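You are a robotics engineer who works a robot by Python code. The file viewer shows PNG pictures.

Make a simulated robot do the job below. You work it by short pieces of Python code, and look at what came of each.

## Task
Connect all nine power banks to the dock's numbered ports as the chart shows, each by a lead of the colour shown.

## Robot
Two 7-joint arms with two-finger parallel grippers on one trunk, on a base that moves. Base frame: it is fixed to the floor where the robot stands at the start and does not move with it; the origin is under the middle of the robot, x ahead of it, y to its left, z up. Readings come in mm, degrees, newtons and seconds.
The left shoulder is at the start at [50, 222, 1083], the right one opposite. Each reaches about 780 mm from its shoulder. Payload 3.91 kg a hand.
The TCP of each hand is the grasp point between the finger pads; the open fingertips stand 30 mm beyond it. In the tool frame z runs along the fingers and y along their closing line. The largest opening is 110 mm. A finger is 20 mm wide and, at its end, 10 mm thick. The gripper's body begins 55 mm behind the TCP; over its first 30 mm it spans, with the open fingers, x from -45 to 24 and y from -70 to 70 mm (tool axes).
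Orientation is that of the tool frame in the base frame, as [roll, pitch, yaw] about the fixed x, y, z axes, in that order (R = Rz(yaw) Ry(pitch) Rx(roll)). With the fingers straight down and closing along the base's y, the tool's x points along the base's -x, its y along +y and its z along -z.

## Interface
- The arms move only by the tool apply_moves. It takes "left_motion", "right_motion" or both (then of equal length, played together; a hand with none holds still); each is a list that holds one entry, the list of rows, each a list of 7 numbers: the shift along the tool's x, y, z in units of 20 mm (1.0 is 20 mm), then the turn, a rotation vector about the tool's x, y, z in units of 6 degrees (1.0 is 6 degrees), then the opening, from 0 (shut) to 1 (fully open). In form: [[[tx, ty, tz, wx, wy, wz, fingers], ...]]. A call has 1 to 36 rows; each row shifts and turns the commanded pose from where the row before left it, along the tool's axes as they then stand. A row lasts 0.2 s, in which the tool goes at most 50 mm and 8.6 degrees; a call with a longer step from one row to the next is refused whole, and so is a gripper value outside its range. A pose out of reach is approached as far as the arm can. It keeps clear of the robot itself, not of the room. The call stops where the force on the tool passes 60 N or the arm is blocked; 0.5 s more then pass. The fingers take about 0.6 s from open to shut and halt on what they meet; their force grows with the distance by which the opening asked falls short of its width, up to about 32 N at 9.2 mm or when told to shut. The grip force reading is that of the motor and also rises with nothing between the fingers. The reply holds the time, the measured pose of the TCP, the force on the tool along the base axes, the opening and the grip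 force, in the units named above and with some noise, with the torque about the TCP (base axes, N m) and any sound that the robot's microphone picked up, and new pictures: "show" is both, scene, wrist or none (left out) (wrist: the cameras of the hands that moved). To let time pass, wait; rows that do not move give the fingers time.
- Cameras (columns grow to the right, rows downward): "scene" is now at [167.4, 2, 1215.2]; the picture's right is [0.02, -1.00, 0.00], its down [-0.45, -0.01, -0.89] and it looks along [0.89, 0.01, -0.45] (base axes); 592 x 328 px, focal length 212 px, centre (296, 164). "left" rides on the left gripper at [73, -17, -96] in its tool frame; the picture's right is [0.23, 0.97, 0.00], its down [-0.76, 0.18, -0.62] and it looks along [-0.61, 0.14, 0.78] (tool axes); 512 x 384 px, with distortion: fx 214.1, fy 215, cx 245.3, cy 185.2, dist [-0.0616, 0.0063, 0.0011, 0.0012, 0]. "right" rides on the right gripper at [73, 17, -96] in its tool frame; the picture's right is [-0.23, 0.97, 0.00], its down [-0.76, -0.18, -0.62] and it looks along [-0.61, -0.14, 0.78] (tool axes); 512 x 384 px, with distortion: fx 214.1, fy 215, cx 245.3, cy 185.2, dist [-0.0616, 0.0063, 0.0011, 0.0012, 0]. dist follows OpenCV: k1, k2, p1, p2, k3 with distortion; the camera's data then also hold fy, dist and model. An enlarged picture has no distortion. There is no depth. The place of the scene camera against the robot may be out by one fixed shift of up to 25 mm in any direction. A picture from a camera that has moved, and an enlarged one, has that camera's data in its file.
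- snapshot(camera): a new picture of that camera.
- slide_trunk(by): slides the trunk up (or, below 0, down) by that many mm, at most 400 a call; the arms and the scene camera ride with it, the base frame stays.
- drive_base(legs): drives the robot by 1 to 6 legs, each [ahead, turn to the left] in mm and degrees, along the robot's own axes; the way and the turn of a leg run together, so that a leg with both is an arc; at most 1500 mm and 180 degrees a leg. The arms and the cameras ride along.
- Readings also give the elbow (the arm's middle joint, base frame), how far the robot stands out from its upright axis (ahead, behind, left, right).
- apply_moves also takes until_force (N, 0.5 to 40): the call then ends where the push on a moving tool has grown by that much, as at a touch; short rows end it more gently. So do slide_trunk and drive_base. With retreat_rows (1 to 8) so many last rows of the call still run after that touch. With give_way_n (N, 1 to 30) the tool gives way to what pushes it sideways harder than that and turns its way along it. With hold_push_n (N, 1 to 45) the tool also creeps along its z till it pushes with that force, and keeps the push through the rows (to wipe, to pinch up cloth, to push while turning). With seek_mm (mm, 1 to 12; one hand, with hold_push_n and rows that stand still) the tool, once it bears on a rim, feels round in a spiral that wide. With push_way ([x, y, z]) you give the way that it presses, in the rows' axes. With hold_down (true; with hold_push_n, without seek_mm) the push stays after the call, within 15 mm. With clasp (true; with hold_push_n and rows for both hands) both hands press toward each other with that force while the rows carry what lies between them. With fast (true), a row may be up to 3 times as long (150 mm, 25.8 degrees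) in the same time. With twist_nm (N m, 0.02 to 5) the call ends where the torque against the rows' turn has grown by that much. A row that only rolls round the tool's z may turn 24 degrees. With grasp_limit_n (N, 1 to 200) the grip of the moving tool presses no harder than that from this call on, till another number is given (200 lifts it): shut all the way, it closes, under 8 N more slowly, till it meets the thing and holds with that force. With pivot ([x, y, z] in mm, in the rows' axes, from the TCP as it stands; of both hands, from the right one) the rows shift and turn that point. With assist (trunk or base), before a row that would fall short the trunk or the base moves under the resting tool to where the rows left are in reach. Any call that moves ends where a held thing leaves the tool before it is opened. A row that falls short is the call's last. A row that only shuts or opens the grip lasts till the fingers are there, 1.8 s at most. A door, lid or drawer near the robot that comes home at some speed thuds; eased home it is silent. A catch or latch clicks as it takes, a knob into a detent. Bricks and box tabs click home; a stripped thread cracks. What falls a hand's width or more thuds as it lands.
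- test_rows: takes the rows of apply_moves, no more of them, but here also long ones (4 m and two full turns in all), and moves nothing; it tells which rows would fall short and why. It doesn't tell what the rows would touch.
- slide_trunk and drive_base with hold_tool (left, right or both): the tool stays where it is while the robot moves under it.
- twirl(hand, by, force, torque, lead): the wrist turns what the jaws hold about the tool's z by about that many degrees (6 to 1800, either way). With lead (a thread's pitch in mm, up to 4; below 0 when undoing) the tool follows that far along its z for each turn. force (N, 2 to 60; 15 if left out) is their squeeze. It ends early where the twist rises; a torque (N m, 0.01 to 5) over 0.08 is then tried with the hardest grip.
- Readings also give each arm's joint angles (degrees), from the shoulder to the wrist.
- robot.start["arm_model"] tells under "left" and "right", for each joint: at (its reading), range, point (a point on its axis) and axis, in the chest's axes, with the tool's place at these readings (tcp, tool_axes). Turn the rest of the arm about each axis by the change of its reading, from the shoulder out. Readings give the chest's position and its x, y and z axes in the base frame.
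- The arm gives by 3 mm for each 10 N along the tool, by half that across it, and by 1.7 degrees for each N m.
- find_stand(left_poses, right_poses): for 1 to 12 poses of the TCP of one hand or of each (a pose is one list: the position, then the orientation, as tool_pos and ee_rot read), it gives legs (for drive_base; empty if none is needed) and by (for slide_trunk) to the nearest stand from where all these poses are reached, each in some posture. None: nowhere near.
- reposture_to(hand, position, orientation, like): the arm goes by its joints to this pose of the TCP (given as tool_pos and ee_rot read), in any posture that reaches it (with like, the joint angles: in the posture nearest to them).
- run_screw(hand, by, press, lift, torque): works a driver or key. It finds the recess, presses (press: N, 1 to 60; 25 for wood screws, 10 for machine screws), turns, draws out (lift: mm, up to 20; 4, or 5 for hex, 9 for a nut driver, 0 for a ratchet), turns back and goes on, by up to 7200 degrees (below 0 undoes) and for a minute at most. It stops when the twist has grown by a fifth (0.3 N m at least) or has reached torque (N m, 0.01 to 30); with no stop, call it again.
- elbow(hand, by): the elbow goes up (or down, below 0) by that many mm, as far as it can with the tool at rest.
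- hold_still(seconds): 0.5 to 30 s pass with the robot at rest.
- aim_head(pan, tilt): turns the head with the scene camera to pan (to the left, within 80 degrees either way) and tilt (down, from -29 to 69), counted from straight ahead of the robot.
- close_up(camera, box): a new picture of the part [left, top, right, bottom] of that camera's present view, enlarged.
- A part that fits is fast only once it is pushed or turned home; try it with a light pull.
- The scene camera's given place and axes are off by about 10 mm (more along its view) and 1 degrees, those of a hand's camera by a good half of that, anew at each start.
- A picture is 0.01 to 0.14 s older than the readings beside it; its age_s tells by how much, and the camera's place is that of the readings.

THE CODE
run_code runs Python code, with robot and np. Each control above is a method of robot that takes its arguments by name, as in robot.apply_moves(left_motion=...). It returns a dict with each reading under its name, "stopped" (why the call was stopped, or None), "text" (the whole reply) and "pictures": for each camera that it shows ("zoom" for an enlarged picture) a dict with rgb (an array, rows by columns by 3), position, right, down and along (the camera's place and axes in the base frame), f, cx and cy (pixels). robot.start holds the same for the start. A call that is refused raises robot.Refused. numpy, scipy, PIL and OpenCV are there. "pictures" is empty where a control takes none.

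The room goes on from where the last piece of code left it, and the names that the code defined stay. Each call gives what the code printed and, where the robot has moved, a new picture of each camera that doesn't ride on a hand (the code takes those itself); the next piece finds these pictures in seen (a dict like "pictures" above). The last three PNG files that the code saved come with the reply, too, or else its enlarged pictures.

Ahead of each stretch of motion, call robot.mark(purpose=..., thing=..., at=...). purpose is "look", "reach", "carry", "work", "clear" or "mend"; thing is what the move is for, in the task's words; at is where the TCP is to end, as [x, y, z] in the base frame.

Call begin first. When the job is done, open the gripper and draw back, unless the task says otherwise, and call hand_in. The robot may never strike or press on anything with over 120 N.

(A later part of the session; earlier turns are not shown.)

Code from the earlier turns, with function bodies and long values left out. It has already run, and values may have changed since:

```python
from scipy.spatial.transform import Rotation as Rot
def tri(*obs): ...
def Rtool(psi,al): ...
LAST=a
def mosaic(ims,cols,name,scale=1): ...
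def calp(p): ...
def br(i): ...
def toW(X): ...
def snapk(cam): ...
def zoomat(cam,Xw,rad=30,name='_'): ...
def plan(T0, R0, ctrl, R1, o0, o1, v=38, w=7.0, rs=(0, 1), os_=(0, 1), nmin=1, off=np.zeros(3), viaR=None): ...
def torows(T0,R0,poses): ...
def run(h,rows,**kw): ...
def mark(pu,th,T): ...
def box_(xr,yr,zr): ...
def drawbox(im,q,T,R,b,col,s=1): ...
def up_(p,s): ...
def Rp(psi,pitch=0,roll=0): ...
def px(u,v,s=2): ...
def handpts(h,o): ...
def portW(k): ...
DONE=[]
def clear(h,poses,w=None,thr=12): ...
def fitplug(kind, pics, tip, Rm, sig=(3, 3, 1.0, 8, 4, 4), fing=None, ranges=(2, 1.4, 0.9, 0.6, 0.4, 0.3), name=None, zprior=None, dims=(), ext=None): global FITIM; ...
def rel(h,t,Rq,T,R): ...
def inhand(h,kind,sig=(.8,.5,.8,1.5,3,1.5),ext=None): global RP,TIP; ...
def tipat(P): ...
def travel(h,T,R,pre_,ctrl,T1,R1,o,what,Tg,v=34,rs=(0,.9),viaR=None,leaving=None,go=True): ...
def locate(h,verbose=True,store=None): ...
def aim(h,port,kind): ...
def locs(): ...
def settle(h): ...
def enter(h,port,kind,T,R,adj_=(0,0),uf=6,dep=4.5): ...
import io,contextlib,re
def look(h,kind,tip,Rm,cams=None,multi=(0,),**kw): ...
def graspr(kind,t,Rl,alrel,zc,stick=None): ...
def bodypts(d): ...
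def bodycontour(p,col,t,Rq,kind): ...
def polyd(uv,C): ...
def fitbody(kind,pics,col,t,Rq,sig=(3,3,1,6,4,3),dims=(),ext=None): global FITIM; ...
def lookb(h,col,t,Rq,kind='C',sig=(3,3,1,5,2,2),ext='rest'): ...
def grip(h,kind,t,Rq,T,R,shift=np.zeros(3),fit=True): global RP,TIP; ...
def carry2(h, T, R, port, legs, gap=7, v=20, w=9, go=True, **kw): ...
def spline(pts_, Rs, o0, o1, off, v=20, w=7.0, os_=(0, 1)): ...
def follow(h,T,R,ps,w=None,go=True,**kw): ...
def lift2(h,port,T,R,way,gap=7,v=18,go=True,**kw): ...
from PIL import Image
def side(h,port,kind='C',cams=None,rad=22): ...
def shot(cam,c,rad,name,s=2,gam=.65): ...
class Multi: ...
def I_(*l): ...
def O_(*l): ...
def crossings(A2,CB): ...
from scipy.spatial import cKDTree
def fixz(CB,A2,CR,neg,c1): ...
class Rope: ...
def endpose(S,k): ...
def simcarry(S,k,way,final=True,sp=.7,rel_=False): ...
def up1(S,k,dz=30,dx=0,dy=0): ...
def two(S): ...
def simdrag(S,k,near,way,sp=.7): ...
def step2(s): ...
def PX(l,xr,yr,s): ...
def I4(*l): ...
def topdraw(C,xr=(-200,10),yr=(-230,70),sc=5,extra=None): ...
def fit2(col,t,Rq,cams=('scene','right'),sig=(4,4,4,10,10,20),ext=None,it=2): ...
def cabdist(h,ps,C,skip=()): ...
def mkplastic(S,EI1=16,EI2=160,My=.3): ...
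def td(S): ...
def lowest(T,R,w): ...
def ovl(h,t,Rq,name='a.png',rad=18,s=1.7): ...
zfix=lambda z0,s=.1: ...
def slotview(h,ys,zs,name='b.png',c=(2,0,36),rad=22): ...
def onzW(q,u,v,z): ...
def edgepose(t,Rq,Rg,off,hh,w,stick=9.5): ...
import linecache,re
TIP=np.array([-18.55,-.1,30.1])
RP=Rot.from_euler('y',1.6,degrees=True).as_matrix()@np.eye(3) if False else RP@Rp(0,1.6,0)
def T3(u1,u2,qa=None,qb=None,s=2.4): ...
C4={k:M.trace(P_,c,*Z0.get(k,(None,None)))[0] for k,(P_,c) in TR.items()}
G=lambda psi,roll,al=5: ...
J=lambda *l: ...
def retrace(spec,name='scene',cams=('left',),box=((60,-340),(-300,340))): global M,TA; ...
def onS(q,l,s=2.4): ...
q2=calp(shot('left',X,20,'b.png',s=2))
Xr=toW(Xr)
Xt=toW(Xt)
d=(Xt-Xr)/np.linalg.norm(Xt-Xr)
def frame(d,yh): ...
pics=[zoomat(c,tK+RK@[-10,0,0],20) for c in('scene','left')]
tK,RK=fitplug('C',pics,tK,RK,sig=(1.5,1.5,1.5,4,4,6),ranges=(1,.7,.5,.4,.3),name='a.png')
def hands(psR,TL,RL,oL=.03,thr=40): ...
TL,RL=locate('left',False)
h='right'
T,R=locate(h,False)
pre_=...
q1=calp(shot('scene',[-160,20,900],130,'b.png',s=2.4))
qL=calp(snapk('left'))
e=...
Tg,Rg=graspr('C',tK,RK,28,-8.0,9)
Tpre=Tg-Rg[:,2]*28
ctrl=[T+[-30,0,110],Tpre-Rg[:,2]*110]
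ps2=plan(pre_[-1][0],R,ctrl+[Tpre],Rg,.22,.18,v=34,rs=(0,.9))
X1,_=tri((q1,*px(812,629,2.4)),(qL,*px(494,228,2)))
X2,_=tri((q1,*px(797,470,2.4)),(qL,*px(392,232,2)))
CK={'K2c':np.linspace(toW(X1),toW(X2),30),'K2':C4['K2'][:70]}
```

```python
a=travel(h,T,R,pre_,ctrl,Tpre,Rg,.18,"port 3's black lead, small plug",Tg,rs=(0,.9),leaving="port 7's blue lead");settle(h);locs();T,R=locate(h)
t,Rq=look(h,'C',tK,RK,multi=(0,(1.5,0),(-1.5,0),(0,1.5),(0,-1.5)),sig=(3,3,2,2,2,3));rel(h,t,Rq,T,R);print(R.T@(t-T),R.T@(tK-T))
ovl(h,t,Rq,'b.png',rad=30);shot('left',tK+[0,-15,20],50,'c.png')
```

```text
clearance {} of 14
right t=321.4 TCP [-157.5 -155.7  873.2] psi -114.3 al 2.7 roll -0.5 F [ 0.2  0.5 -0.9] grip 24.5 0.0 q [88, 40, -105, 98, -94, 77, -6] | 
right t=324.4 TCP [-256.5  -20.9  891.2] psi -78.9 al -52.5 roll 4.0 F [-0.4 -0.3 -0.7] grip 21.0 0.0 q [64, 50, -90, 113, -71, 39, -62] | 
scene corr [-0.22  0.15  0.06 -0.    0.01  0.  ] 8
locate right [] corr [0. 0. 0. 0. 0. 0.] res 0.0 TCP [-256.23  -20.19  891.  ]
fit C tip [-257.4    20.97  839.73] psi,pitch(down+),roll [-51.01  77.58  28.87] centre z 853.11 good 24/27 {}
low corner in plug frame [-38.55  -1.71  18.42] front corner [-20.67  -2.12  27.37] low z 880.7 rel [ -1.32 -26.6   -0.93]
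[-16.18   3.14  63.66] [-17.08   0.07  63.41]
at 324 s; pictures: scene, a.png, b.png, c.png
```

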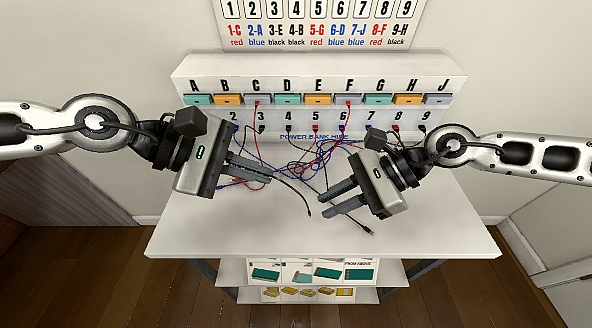

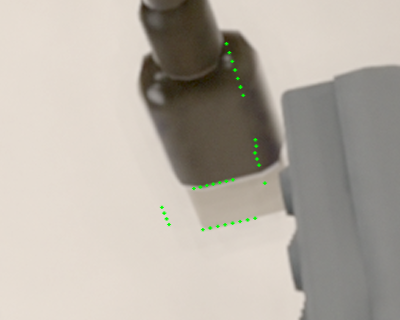

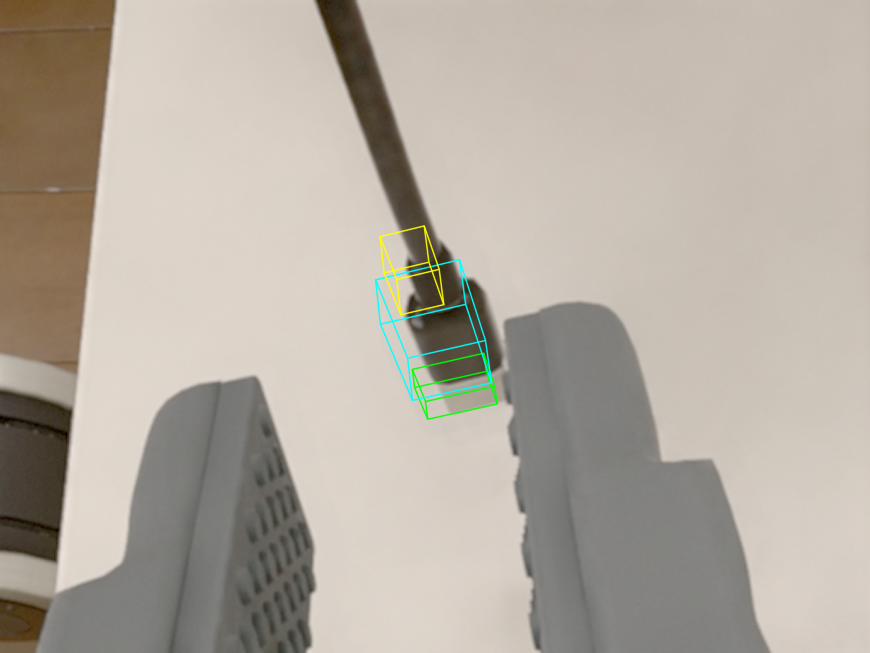

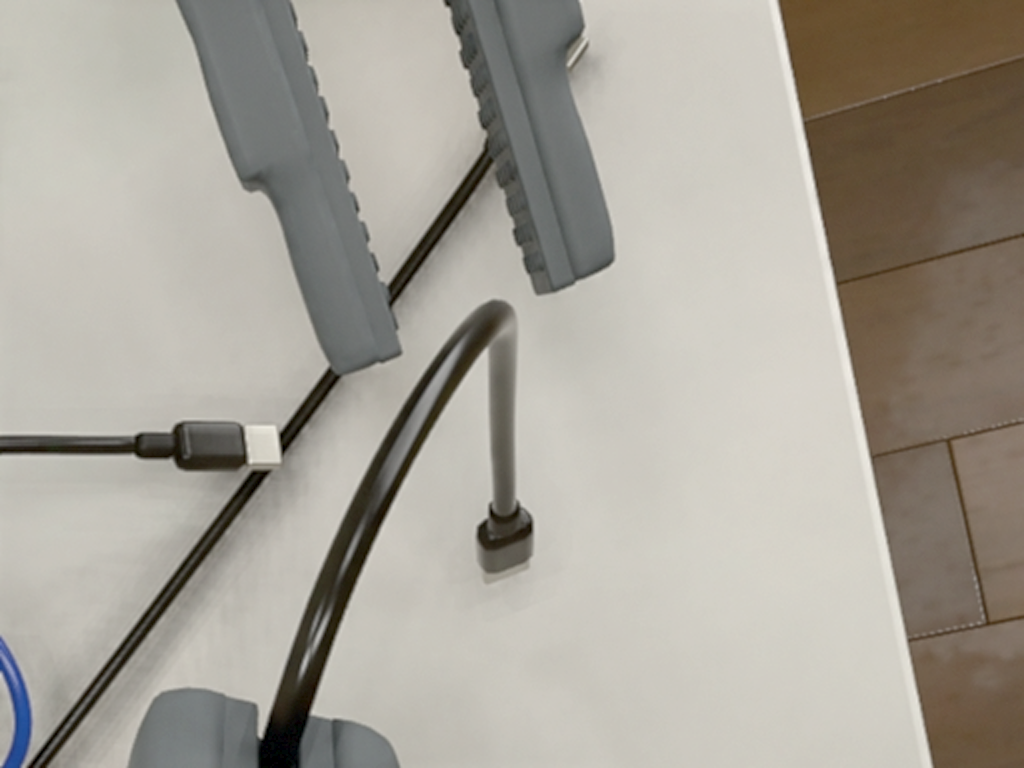

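```python
t=t+R@[1.0,2.8,0];locate('left',False)
pics=[zoomat(c,t+Rq@[-10,0,0],20) for c in('scene','left','right')];t,Rq=fitplug('C',pics,t,RK,sig=(2,2,2,4,4,6),ranges=(1.6,1,.7,.5,.4,.3),name='a.png');rel(h,t,Rq,T,R);print(R.T@(t-T))
t2,R2=look(h,'C',t,Rq,sig=(.7,2,1,1.5,1.5,2));print(R.T@(t2-T));mosaic([ovl(c,t,Rq,None,s=1)[:328,:512] for c in('scene','left','right')],3,'b.png')
```

```text
fit C tip [-255.41   21.25  840.14] psi,pitch(down+),roll [-61.24  77.64  17.62] centre z 853.52 good 67/92 {}
low corner in plug frame [-37.95  -5.52  18.72] front corner [-19.94  -5.49  27.42] low z 880.7 rel [  0.1  -25.77   0.47]
[-16.04   5.18  63.41]
fit C tip [-255.04   21.4   840.14] psi,pitch(down+),roll [-52.14  77.48  25.92] centre z 853.51 good 34/35 {}
[-16.02   5.57  63.48]
at 324 s; pictures: a.png, b.png
```

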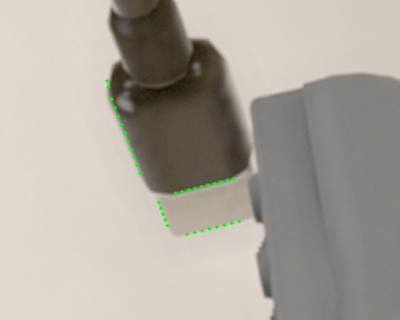

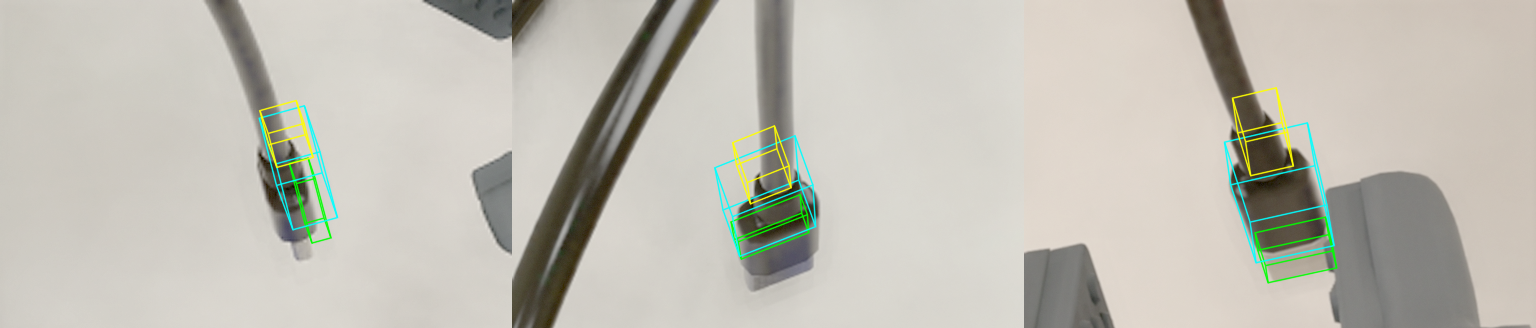

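```python
cw=toW(calp(snapk('right'))['position']);ray=(t2-cw)/np.linalg.norm(t2-cw)
best=None
for s_ in(6,9,12):
    pics=[zoomat(c,t2+ray*9+Rq@[-10,0,0],20) for c in('scene','left','right')];f=io.StringIO()
    with contextlib.redirect_stdout(f): r_=fitplug('C',pics,t2+ray*s_,RK,sig=(2,2,2,4,4,6),ranges=(1.6,1,.7,.5,.4,.3))
    g=int(re.search(r'good (\d+)',f.getvalue()).group(1));print(f.getvalue(),end='')
    if best is None or g>best[0]: best=(g,r_)
t,Rq=best[1];rel(h,t,Rq,T,R);print(R.T@(t-T));mosaic([ovl(c,t,Rq,None,s=1)[:328,:512] for c in('scene','left','right')],3,'b.png')
```

```text
fit C tip [-255.32   23.36  835.74] psi,pitch(down+),roll [-48.59  77.75  29.06] centre z 849.12 good 75/121 {}
fit C tip [-255.9    24.16  833.42] psi,pitch(down+),roll [-70.61  77.63   5.06] centre z 846.81 good 69/91 {}
fit C tip [-256.13   25.93  829.25] psi,pitch(down+),roll [-52.24  75.8   24.83] centre z 842.54 good 60/75 {}
low corner in plug frame [-42.51  -4.29  20.69] front corner [-24.69  -5.16  29.75] low z 880.7 rel [ -2.79 -26.92   1.52]
[-18.3    5.36  67.73]
at 324 s; pictures: b.png
```

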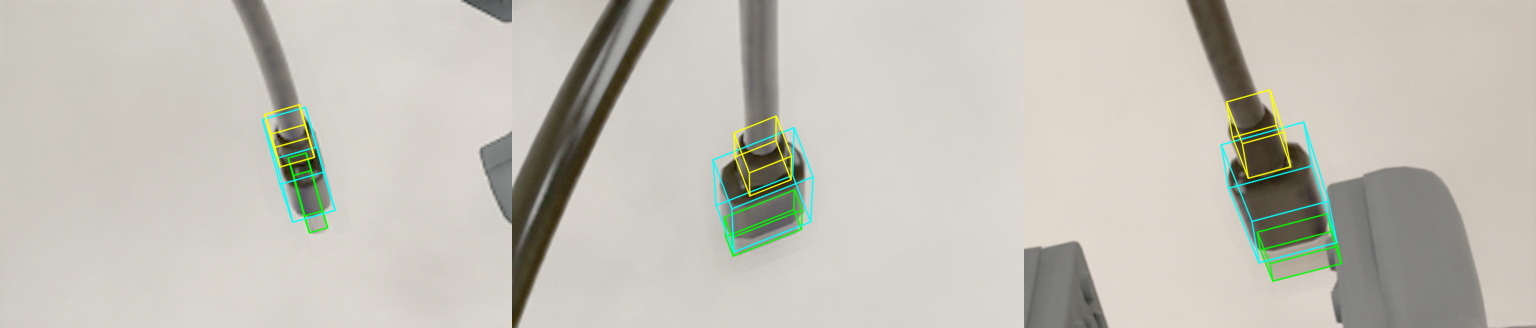

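```python
Tg,_=graspr('C',t,R@Rtool(0,27).T,27,-7.5,9.3);d=R.T@(Tg-T);print(d)
mark('reach',"port 3's black lead, small plug",Tg)
ps=[(T+R@[d[0]*min(1,f*2),d[1]*min(1,f*2.2),d[2]*f],R,o) for f,o in((.2,.18),(.5,.17),(.8,.16),(1,.16))]
a=run(h,torows(T,R,ps));settle(h);locs();locate('left',False);T,R=locate(h,False)
def fit3(t,Rq,cams,offs,sig=(2,2,2,3,3,4),fing=None):
    best=None;pics=[zoomat(c,t+Rq@[-10,0,0],20) for c in cams]
    for o in offs:
        f=io.StringIO()
        with contextlib.redirect_stdout(f): r_=fitplug('C',pics,t+o,Rq,sig=sig,ranges=(1.6,1,.7,.5,.4,.3),fing=fing)
        g=int(re.search(r'good (\d+)',f.getvalue()).group(1))
        if best is None or g>best[0]: best=(g,r_,f.getvalue())
    print(best[2],end='');return best[1]
t,Rq=fit3(t,Rq,('scene','left','right'),[np.zeros(3),np.array([1.5,1,-1.2]),np.array([0,1.5,-1.5])],fing=(h,LAST[h+'_grip_width']))
rel(h,t,Rq,T,R);print(R.T@(t-T));mosaic([ovl(c,t,Rq,None,s=1)[:328,:512] for c in('scene','left','right')],3,'b.png')
```

```text
[-0.73  5.36 32.1 ]
right t=325.7 TCP [-252.1    6.1  871. ] psi -78.7 al -52.5 roll 3.9 F [-0.2  0.5 -0.1] grip 17.5 0.1 q [64, 45, -91, 110, -74, 37, -58] | 
scene corr [ 0.07  0.12 -0.08 -0.   -0.02  0.  ] 8
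fit C tip [-255.53   24.22  835.94] psi,pitch(down+),roll [-48.48  79.09  29.66] centre z 849.39 good 71/102 {}
low corner in plug frame [-25.45   1.46  -7.93] front corner [-7.84  0.85  1.53] low z 859.8 rel [ -1.98 -28.23   0.91]
[-16.2   -0.66  35.06]
at 326 s; pictures: scene, b.png
```

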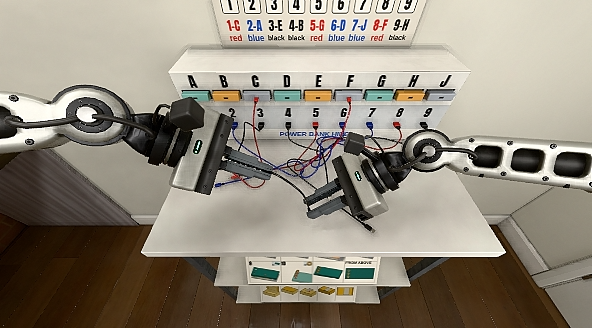

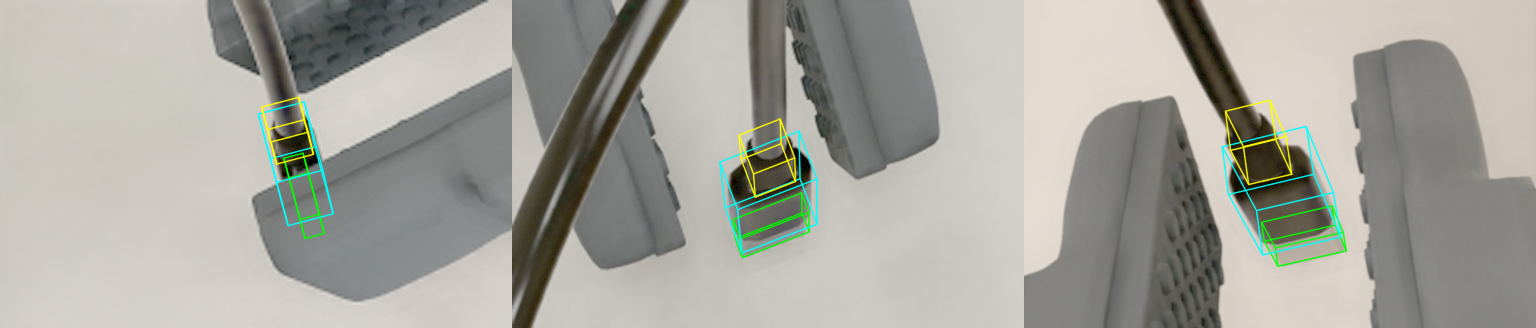

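```python
THING="port 3's black lead"
T,R=grip(h,'C',t,Rq,T,R,shift=Rq@[-2,0,0]+R[:,1]*-.6)
print(TIP);side(h,None,cams=('left','scene',h))
```

```text
right t=326.1 TCP [-253.5    6.   872.5] psi -78.7 al -52.5 roll 3.9 F [-0.3 -0.5 -0.1] grip 8.4 32.3 q [64, 45, -91, 111, -74, 37, -58] | 
fit C tip [-254.74   23.17  834.72] psi,pitch(down+),roll [-59.73  78.28  19.43] centre z 848.13 good 7/7 {}
low corner in plug frame [-27.75  -0.36  -7.03] front corner [-9.86 -0.35  1.92] low z 860.5 rel [  0.04 -26.56   0.02]
[-17.96   0.34  36.12]
scene corr [ 0.02  0.19 -0.19 -0.   -0.01  0.  ] 8
at 326 s; pictures: scene, a.png, b.png, c.png
```

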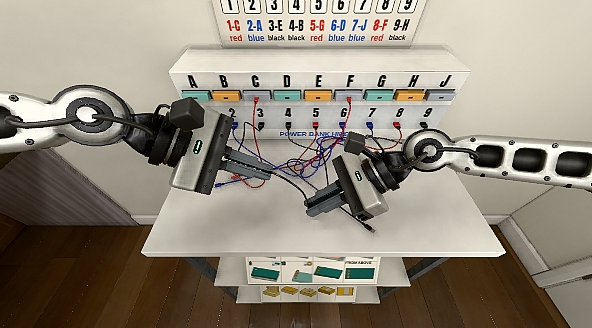

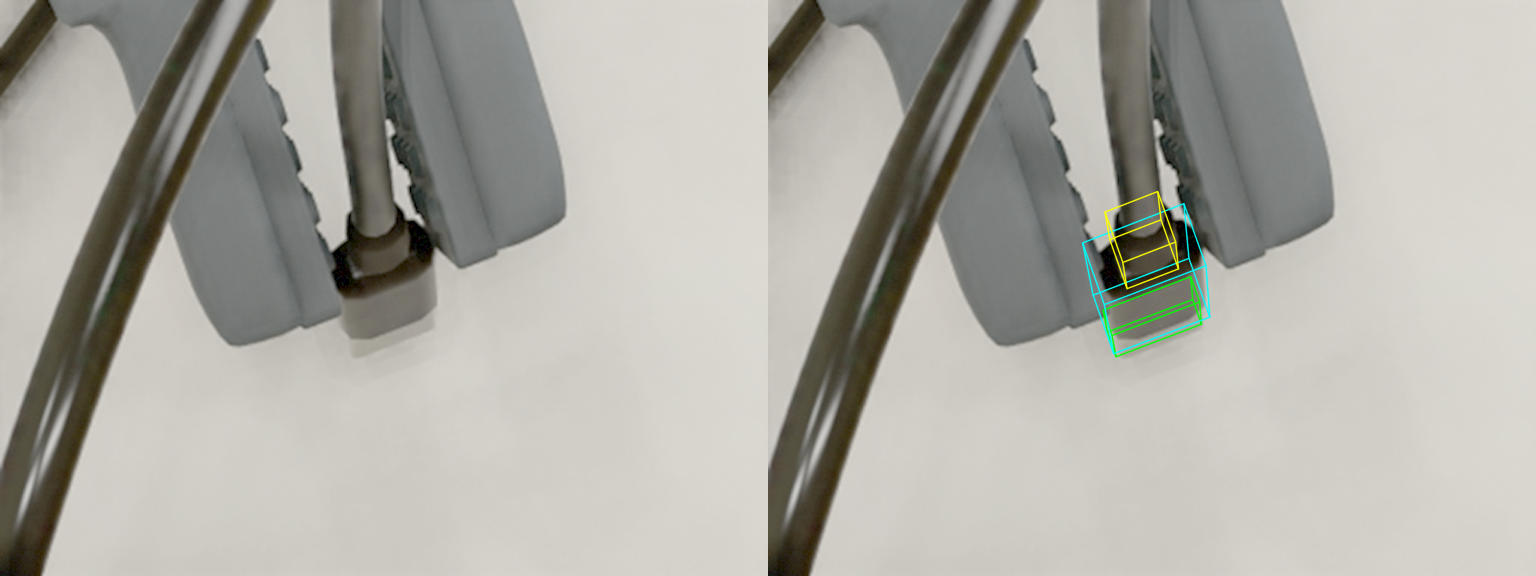

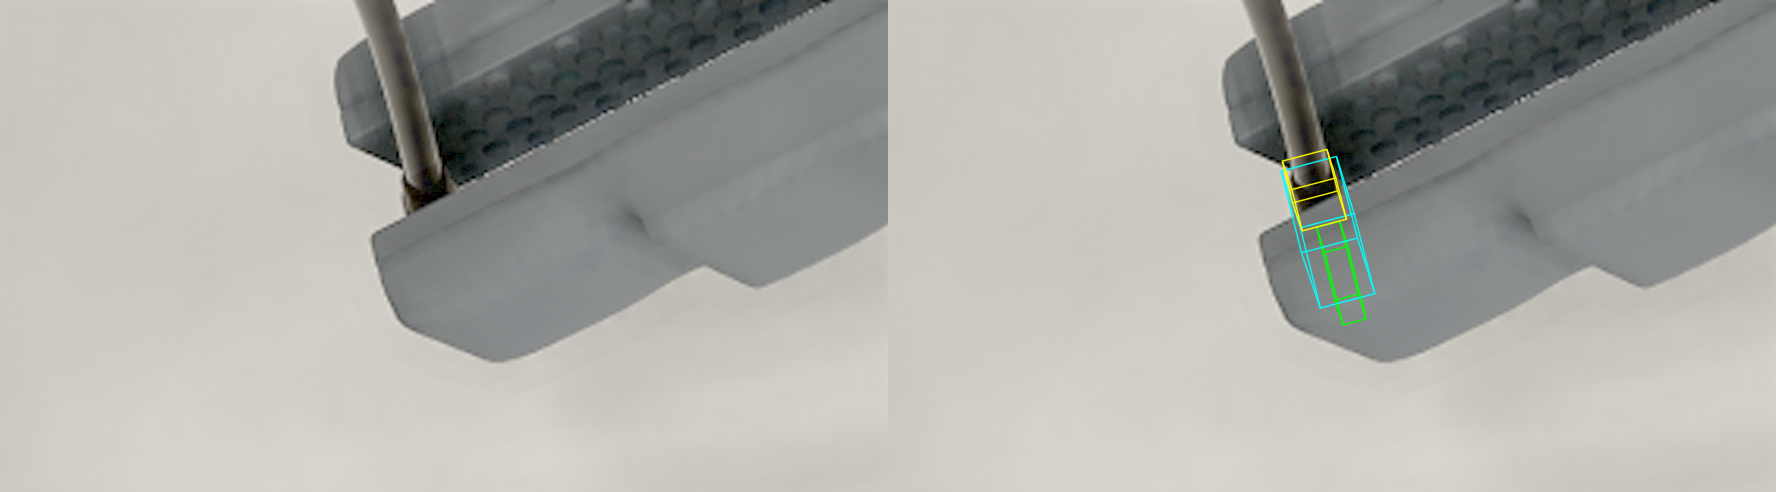

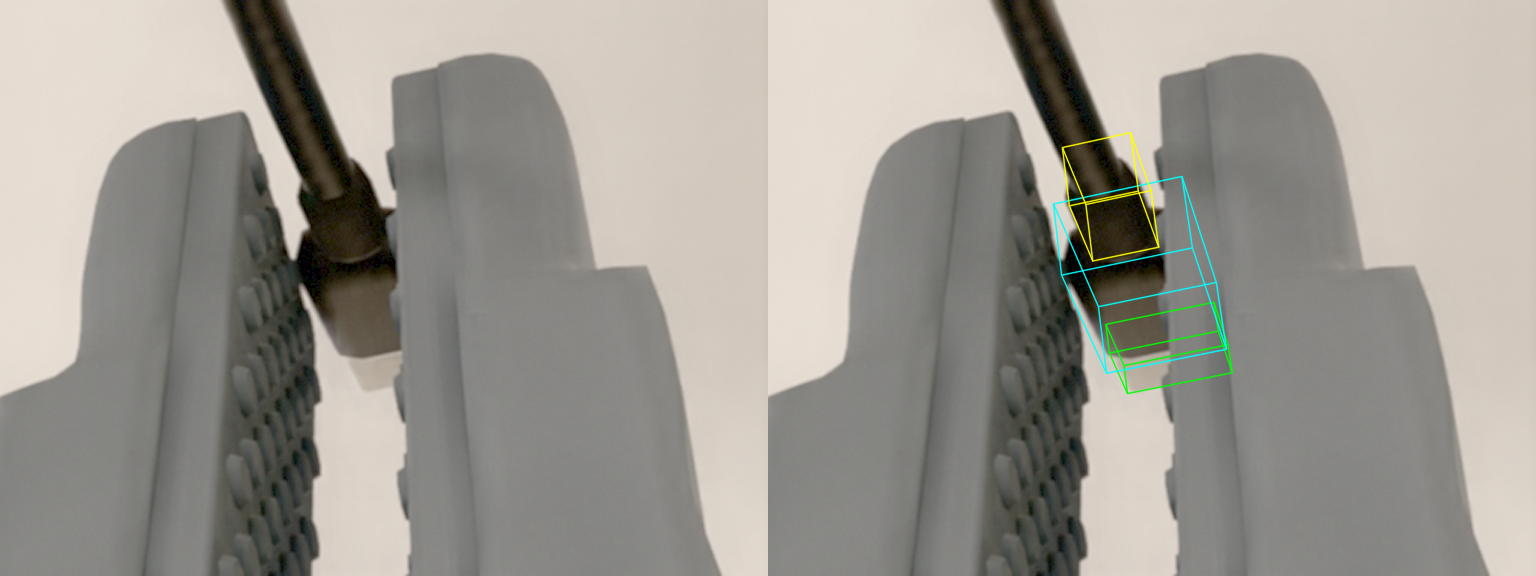

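```python
TL,RL=locate('left',False);z=RL[:,2];x=RL[:,0]
ps=[(TL,RL,.22),(TL-z*12+x*3,RL,.26),(TL-z*30+x*8,RL,.26),(TL-z*45+x*12,RL,.26)]
mark('clear',"port 3's black lead",ps[-1][0]);a=run('left',torows(TL,RL,ps));settle('left');locs()
Image.fromarray(br(up_(snapk('left'),2))).save('a.png');q1=calp(shot('scene',[-180,90,880],140,'b.png',s=2.4))
```

```text
left t=327.5 TCP [-254.2  147.6  993.8] psi 75.2 al -47.8 roll -28.4 F [-0.6 -0.1 -0.6] grip 28.2 0.0 q [92, 73, -102, 129, -60, 36, -83] | 
scene corr [-0.14  0.09  0.05 -0.    0.01  0.01] 7
at 328 s; pictures: scene, a.png, b.png
```

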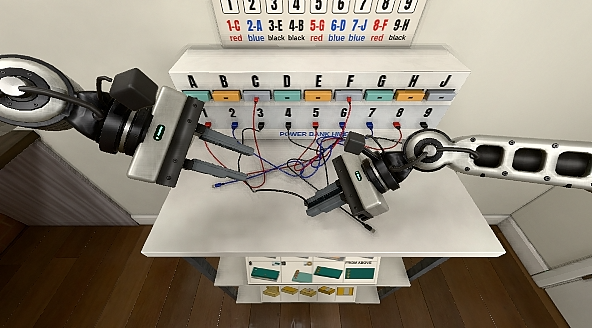

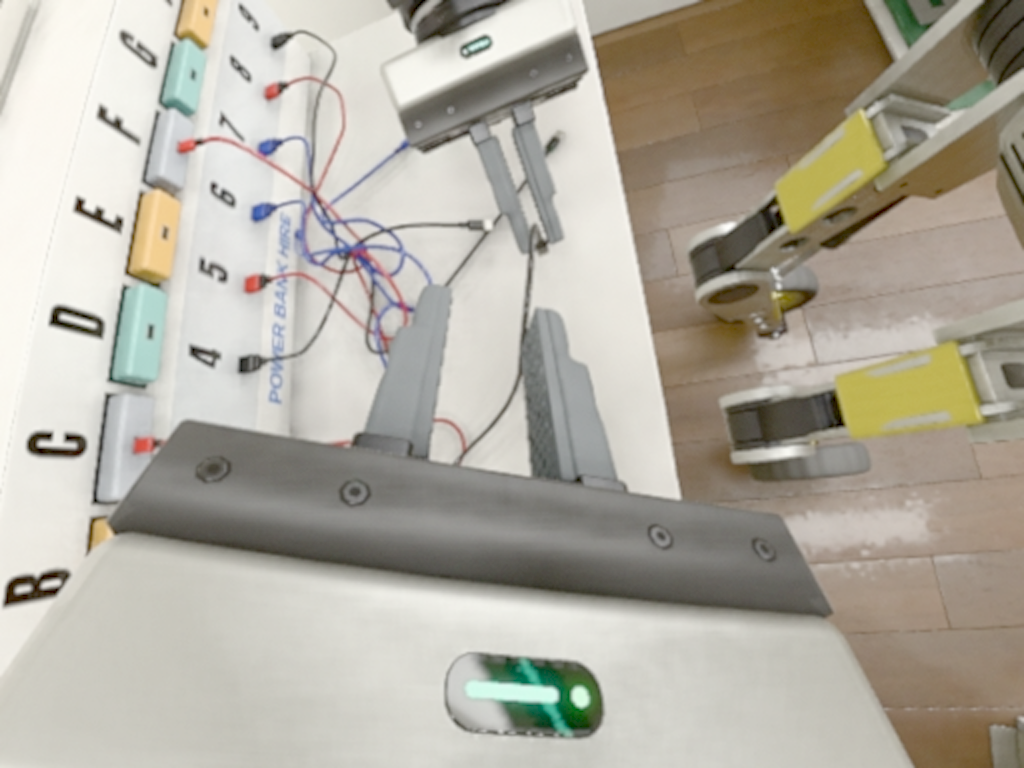

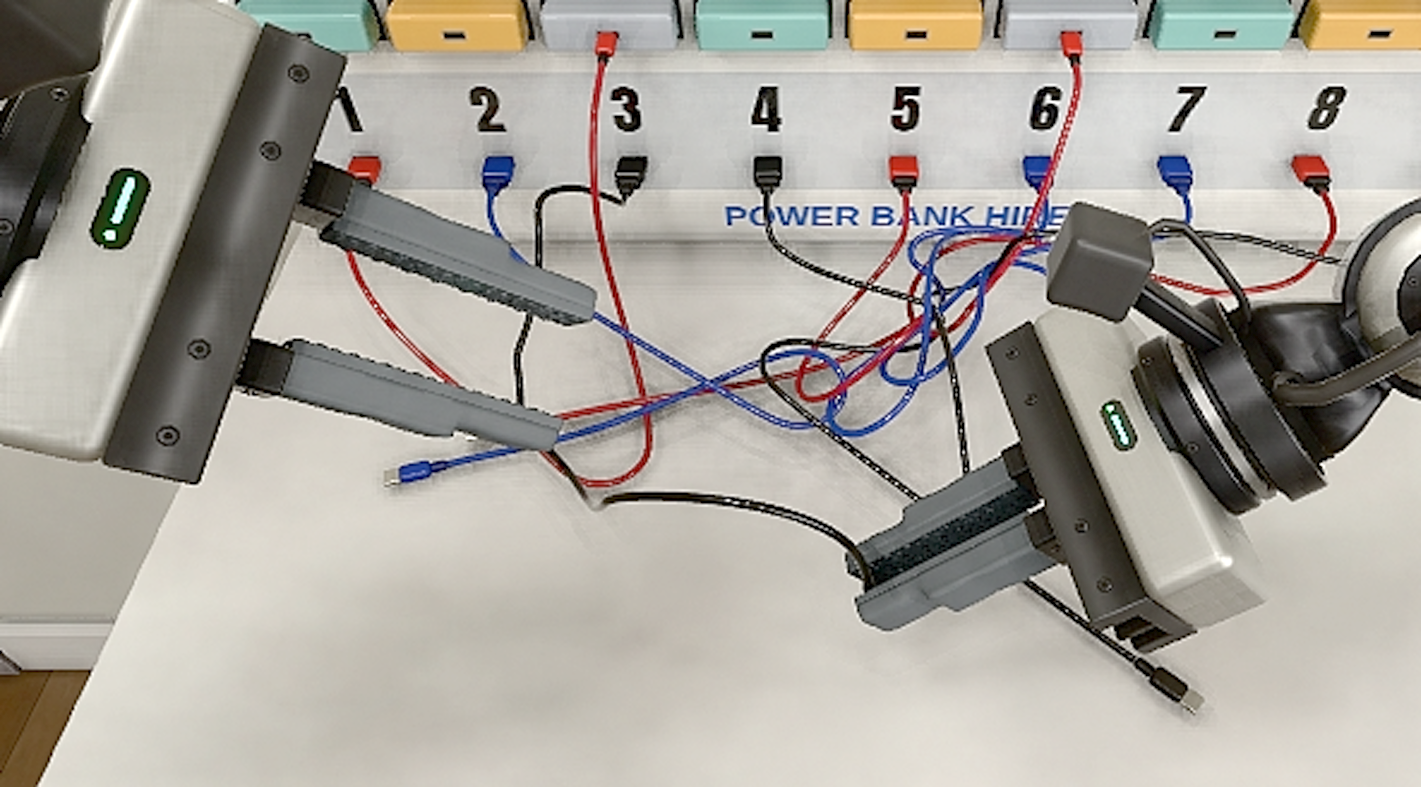

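```python
h='right';T,R=locate(h,False);TL,RL=locate('left',False);tp=T+R@TIP
way=[(tp+[10,-6,45],Rtool(-70,-38)),(np.array([-170,2,925.]),Rtool(-40,-5)),(np.array([-80,0,944.]),Rtool(-8,22))]
P=portW('E');T1,R1=tipat(P+[-8,0,0]);ps=spline([tp]+[w_[0] for w_ in way]+[P+[-8,0,0]],[R]+[w_[1] for w_ in way]+[R1],0,0,TIP,20)
hands(ps,TL,RL,.26,thr=50);cabdist(h,ps,{k:C4[k] for k in('R3','K2')})
a=lift2(h,'E',T,R,way,gap=8,v=20)
if a: T,R=aim(h,'E','C');print(TIP);locs();shot('scene',[-110,60,880],140,'c.png',s=2.4)
```

```text
hands {}
cables {}
clearance {} of 19
right t=331.8 TCP [-55.3  -3.4 970.8] psi -0.1 al 26.9 roll -0.0 F [ 0.6  0.6 -0.8] grip 8.3 32.1 q [100, 15, -105, 85, -106, 70, -104] | 
locate right ['D', 'G', 'H'] corr [-0.01 -0.17  0.12 -0.   -0.01 -0.04] res 0.3 TCP [-55.66  -2.69 971.68]
port offset y 1.50 z -1.50 (spread 0.00 2.00)
port offset y -1.44 z 0.24 (spread 1.30 2.62)
fit C tip [-23.46  -2.72 948.81] psi,pitch(down+),roll [ 0.12 -0.24  0.13] centre z 948.75 good 9/9 {}
low corner in plug frame [-27.61   0.06  -7.04] front corner [-9.73  0.02  1.92] low z 941.7 rel [ -0.15 -26.61  -0.03]
tip [-7.43 -2.72  3.98] [ 0.12 -0.24  0.13]
[-17.83   0.01  36.08]
scene corr [-0.01  0.16  0.16 -0.   -0.   -0.  ] 5
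at 332 s; pictures: scene, a.png, c.png
```

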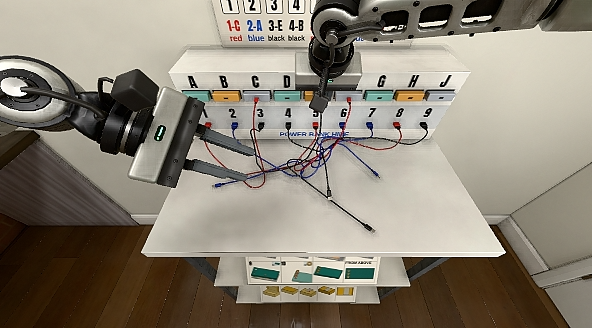

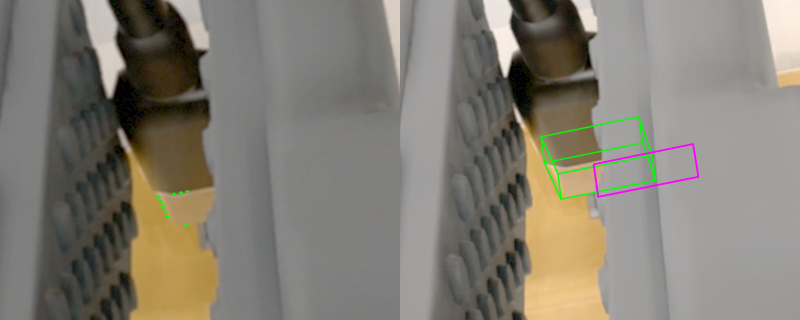

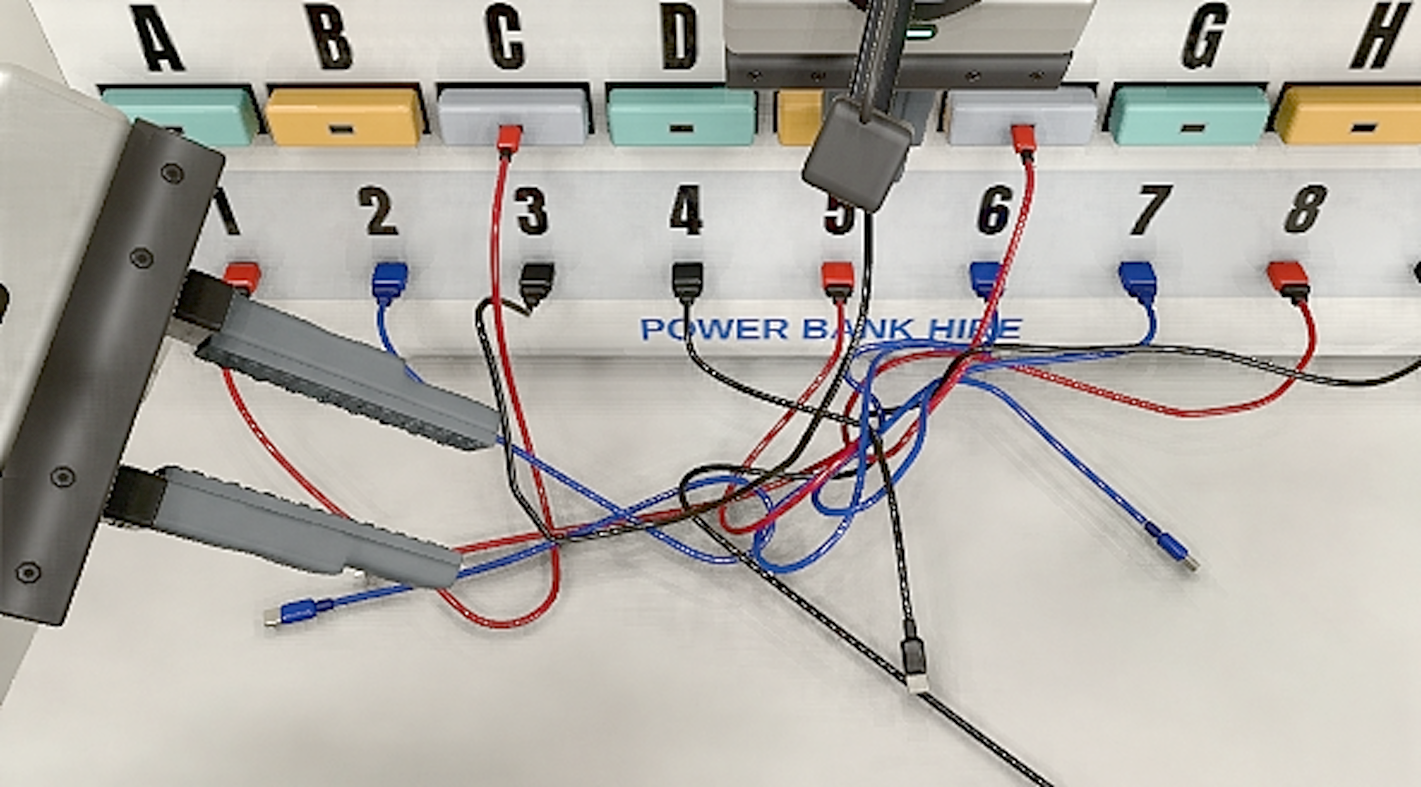

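```python
def loc2(h,port):
    DONE.append(port)
    try: return locate(h)
    finally: DONE.remove(port)
T,R=loc2(h,'E');T,R=inhand(h,'C');print('tip',T+R@TIP-portW('E'));DONE.append('E');side(h,'E');DONE.remove('E')
```

```text
locate right ['D', 'G', 'H'] corr [-0.02 -0.17  0.11 -0.   -0.01 -0.05] res 0.2 TCP [-55.67  -2.69 971.69]
fit C tip [-23.47  -2.67 947.56] psi,pitch(down+),roll [ 0.12 -0.25  0.13] centre z 947.50 good 9/9 {}
low corner in plug frame [-27.61   0.07  -7.03] front corner [-9.72  0.02  1.92] low z 940.4 rel [ -0.15 -26.6   -0.03]
tip [-7.44 -2.67  2.73]
at 332 s; pictures: a.png, b.png
```

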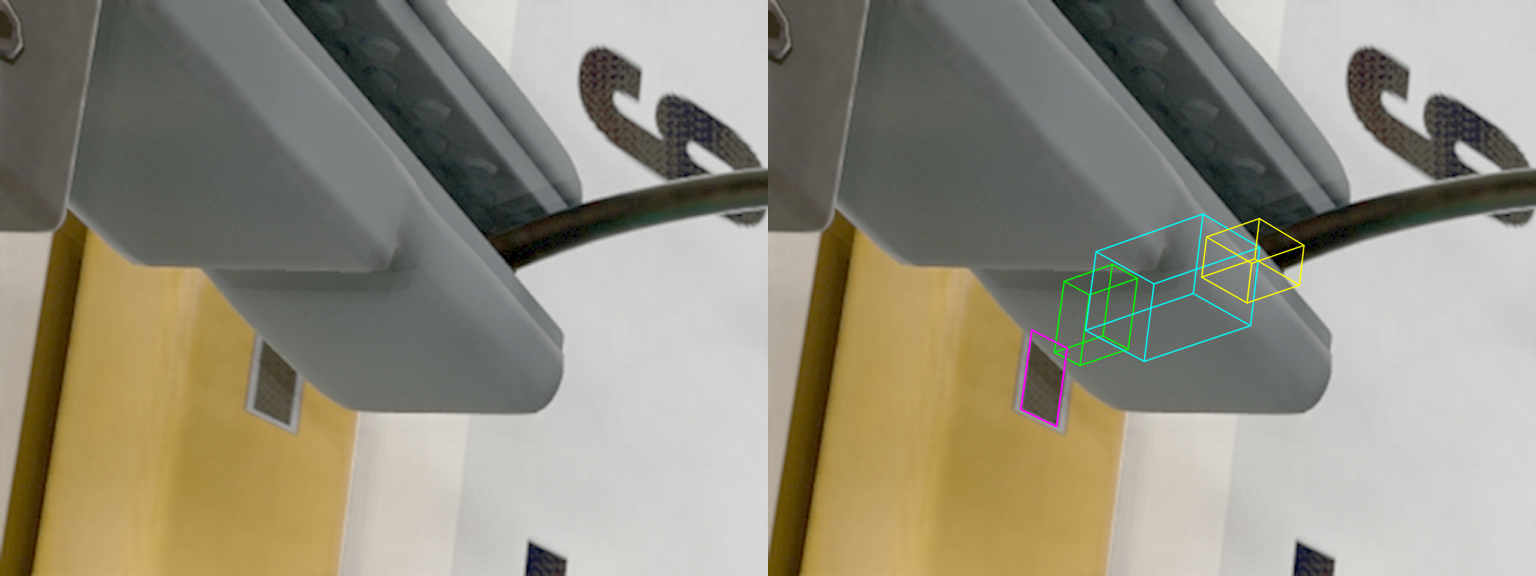

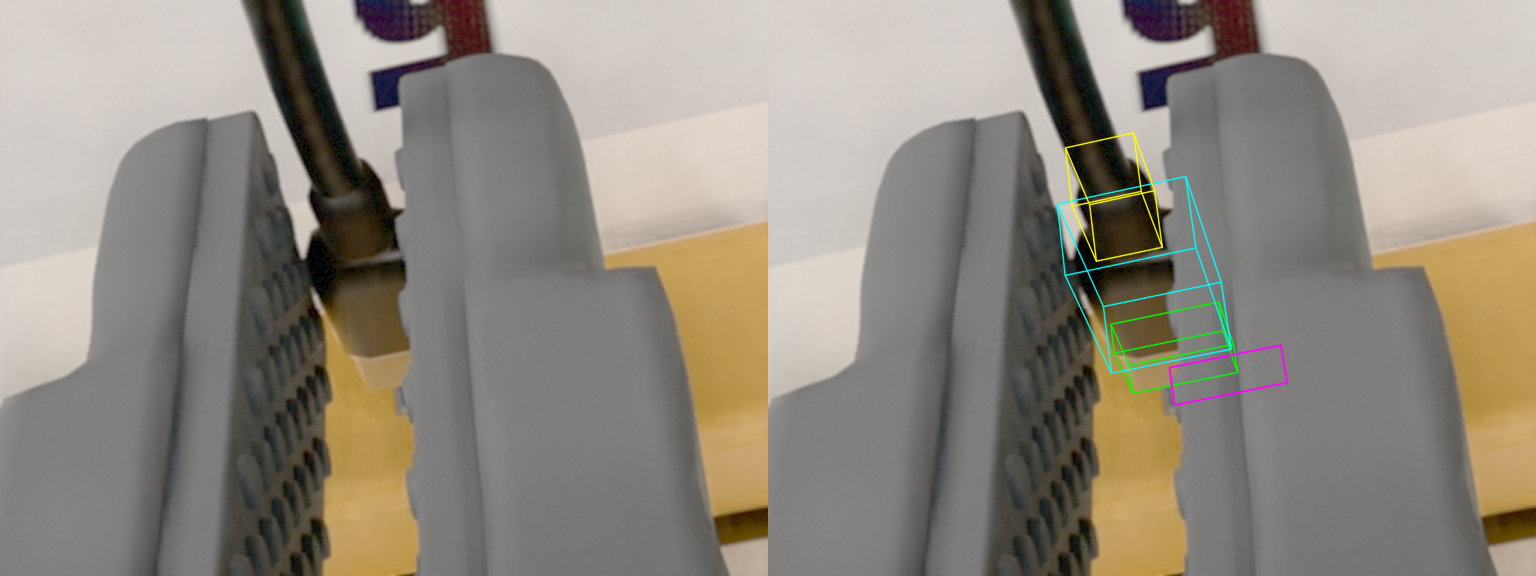

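```python
RP=RP@Rp(0,1.2,0);P=portW('E');T1,R1=tipat(P+[-4,0,0])
mark('carry',THING+' to bank E',T1)
a=run(h,torows(T,R,[((T+T1)/2,R1,0),(T1,R1,0)]));settle(h);T,R=loc2(h,'E');print('tip',T+R@TIP-P,Rot.from_matrix(R@RP).as_euler('ZYX',degrees=True));side(h,'E',cams=(h,))
```

```text
right t=332.4 TCP [-52.7   1.5 969.2] psi -0.1 al 27.7 roll 0.1 F [ 0.8 -0.1  0.1] grip 8.3 31.7 q [99, 14, -106, 85, -107, 69, -103] | 
locate right ['D', 'G', 'H'] corr [-0.52  0.35  0.27 -0.02 -0.03 -0.08] res 0.4 TCP [-53.77   0.4  968.02]
tip [-5.2   0.39 -0.48] [0.11 0.14 0.06]
at 332 s; pictures: scene, a.png
```

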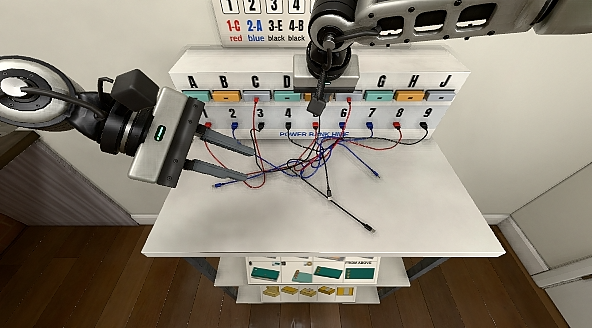

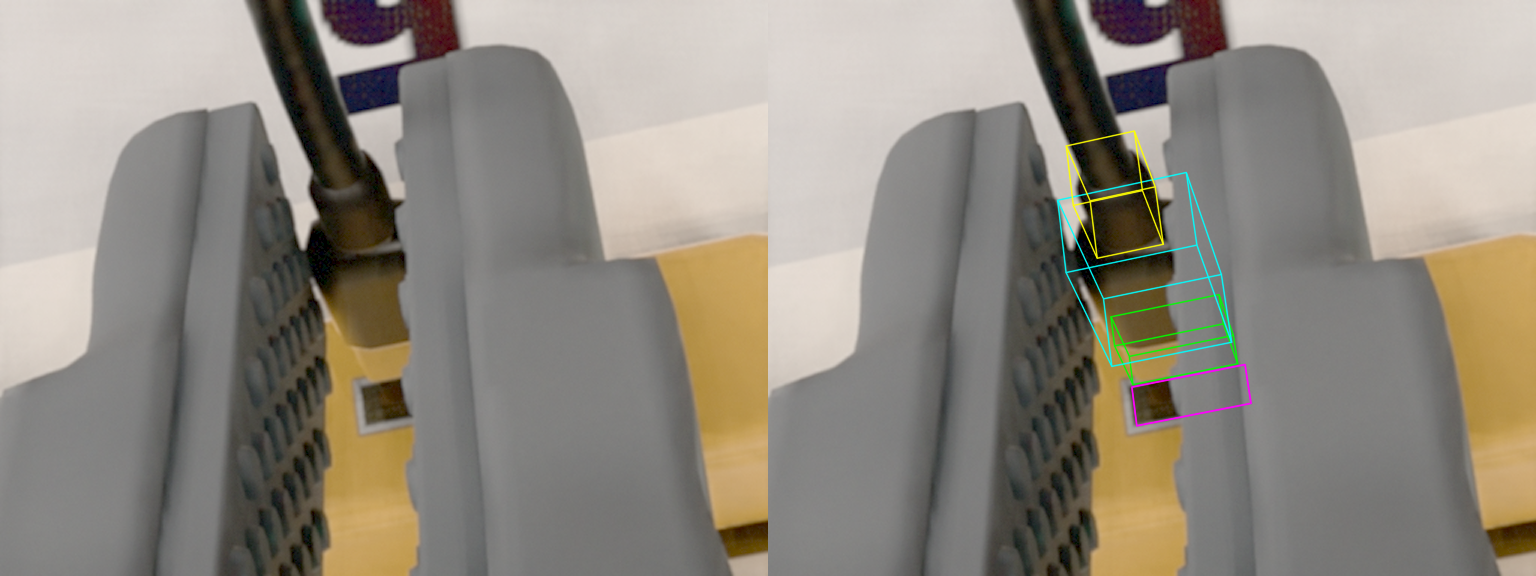

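```python
T,R=aim(h,'E','C')
T,R,d=enter(h,'E','C',T,R,adj_=(0,0),uf=5,dep=3.5)
side(h,'E',cams=(h,))
```

```text
locate right ['D', 'G', 'H'] corr [-0.5   0.35  0.27 -0.02 -0.03 -0.08] res 0.5 TCP [-53.76   0.41 968.01]
port offset y -0.18 z -0.06 (spread 0.02 1.52)
port offset y -0.01 z 0.06 (spread 0.02 1.62)
fit C tip [-21.18   0.62 944.41] psi,pitch(down+),roll [ 0.11 -1.37  0.  ] centre z 944.08 good 9/9 {}
low corner in plug frame [-27.68   0.04  -6.95] front corner [-9.75 -0.02  1.91] low z 936.8 rel [ -0.18 -26.3    0.03]
tip [-5.16  0.62 -0.42] [ 0.11 -1.37  0.  ]
right t=333.4 TCP [-51.8   0.4 969.7] psi -0.1 al 26.5 roll -0.0 F [ 0.2  1.3 -0.6] grip 8.3 31.4 q [99, 14, -105, 83, -106, 70, -105] | stopped in row 2 (right hand): the force on the tool changed by as muc
tip [-3.84  0.82  0.79]
at 333 s; pictures: scene, b.png, a.png
```

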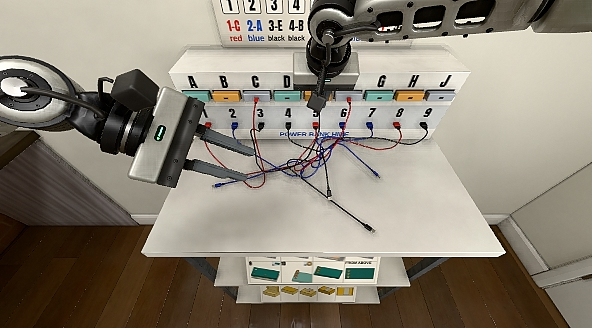

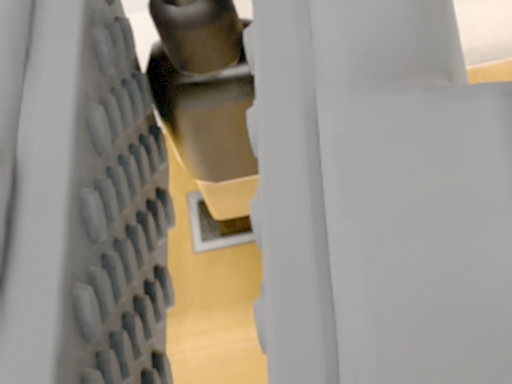

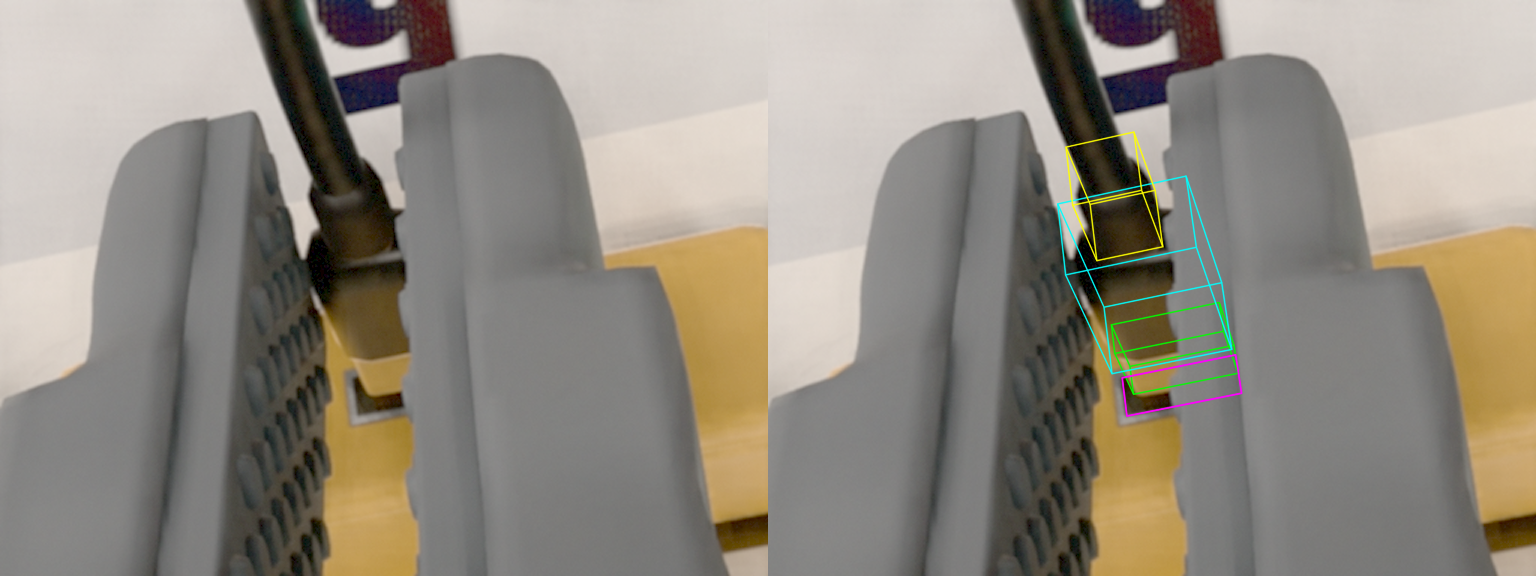

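```python
T,R=loc2(h,'E');cam=np.array([73,17,-96.]);ray=(TIP-cam)/np.linalg.norm(TIP-cam);TIP0=TIP.copy()
DONE.append('E');locate('left');DONE.remove('E')
p=zoomat('left',T+R@TIP+[-12,0,0],22);q=calp(p);out=[br(up_(p,1.5))]
for k_ in(0,4.4):
    im=br(up_(p,1.5));tt=T+R@(TIP0+ray*k_);Rq=R@RP
    drawbox(im,q,tt,Rq,box_((-6.7,0),(-4.15,4.15),(-1.25,1.25)),(0,255,0),1.5);drawbox(im,q,tt,Rq,box_((-21.2,-6.7),(-4.55,4.55),(-2.9,2.9)),(0,255,255),1.5);drawbox(im,q,tt,Rq,box_((-28.2,-21.2),(-2.3,2.3),(-2.3,2.3)),(255,255,0),1.5)
    drawbox(im,q,T,R,box_((-10,10),(-14.2,-4.2),(10,30)),(255,0,0),1.5);drawbox(im,q,T,R,box_((-10,10),(4.2,14.2),(10,30)),(255,0,0),1.5)
    out.append(im)
mosaic([o[100:520,150:760] for o in out],3,'a.png');print(TIP0+ray*4.4)
```

```text
locate right ['D', 'G', 'H'] corr [-0.58 -1.16 -0.78  0.01 -0.01 -0.05] res 0.2 TCP [-51.95   0.75 969.86]
locate left ['D'] corr [-1.24  0.83 -0.67 -0.01 -0.03 -0.01] res 0.1 TCP [-253.59  146.39  993.39]
[-20.37  -0.42  39.64]
at 333 s; pictures: a.png
```

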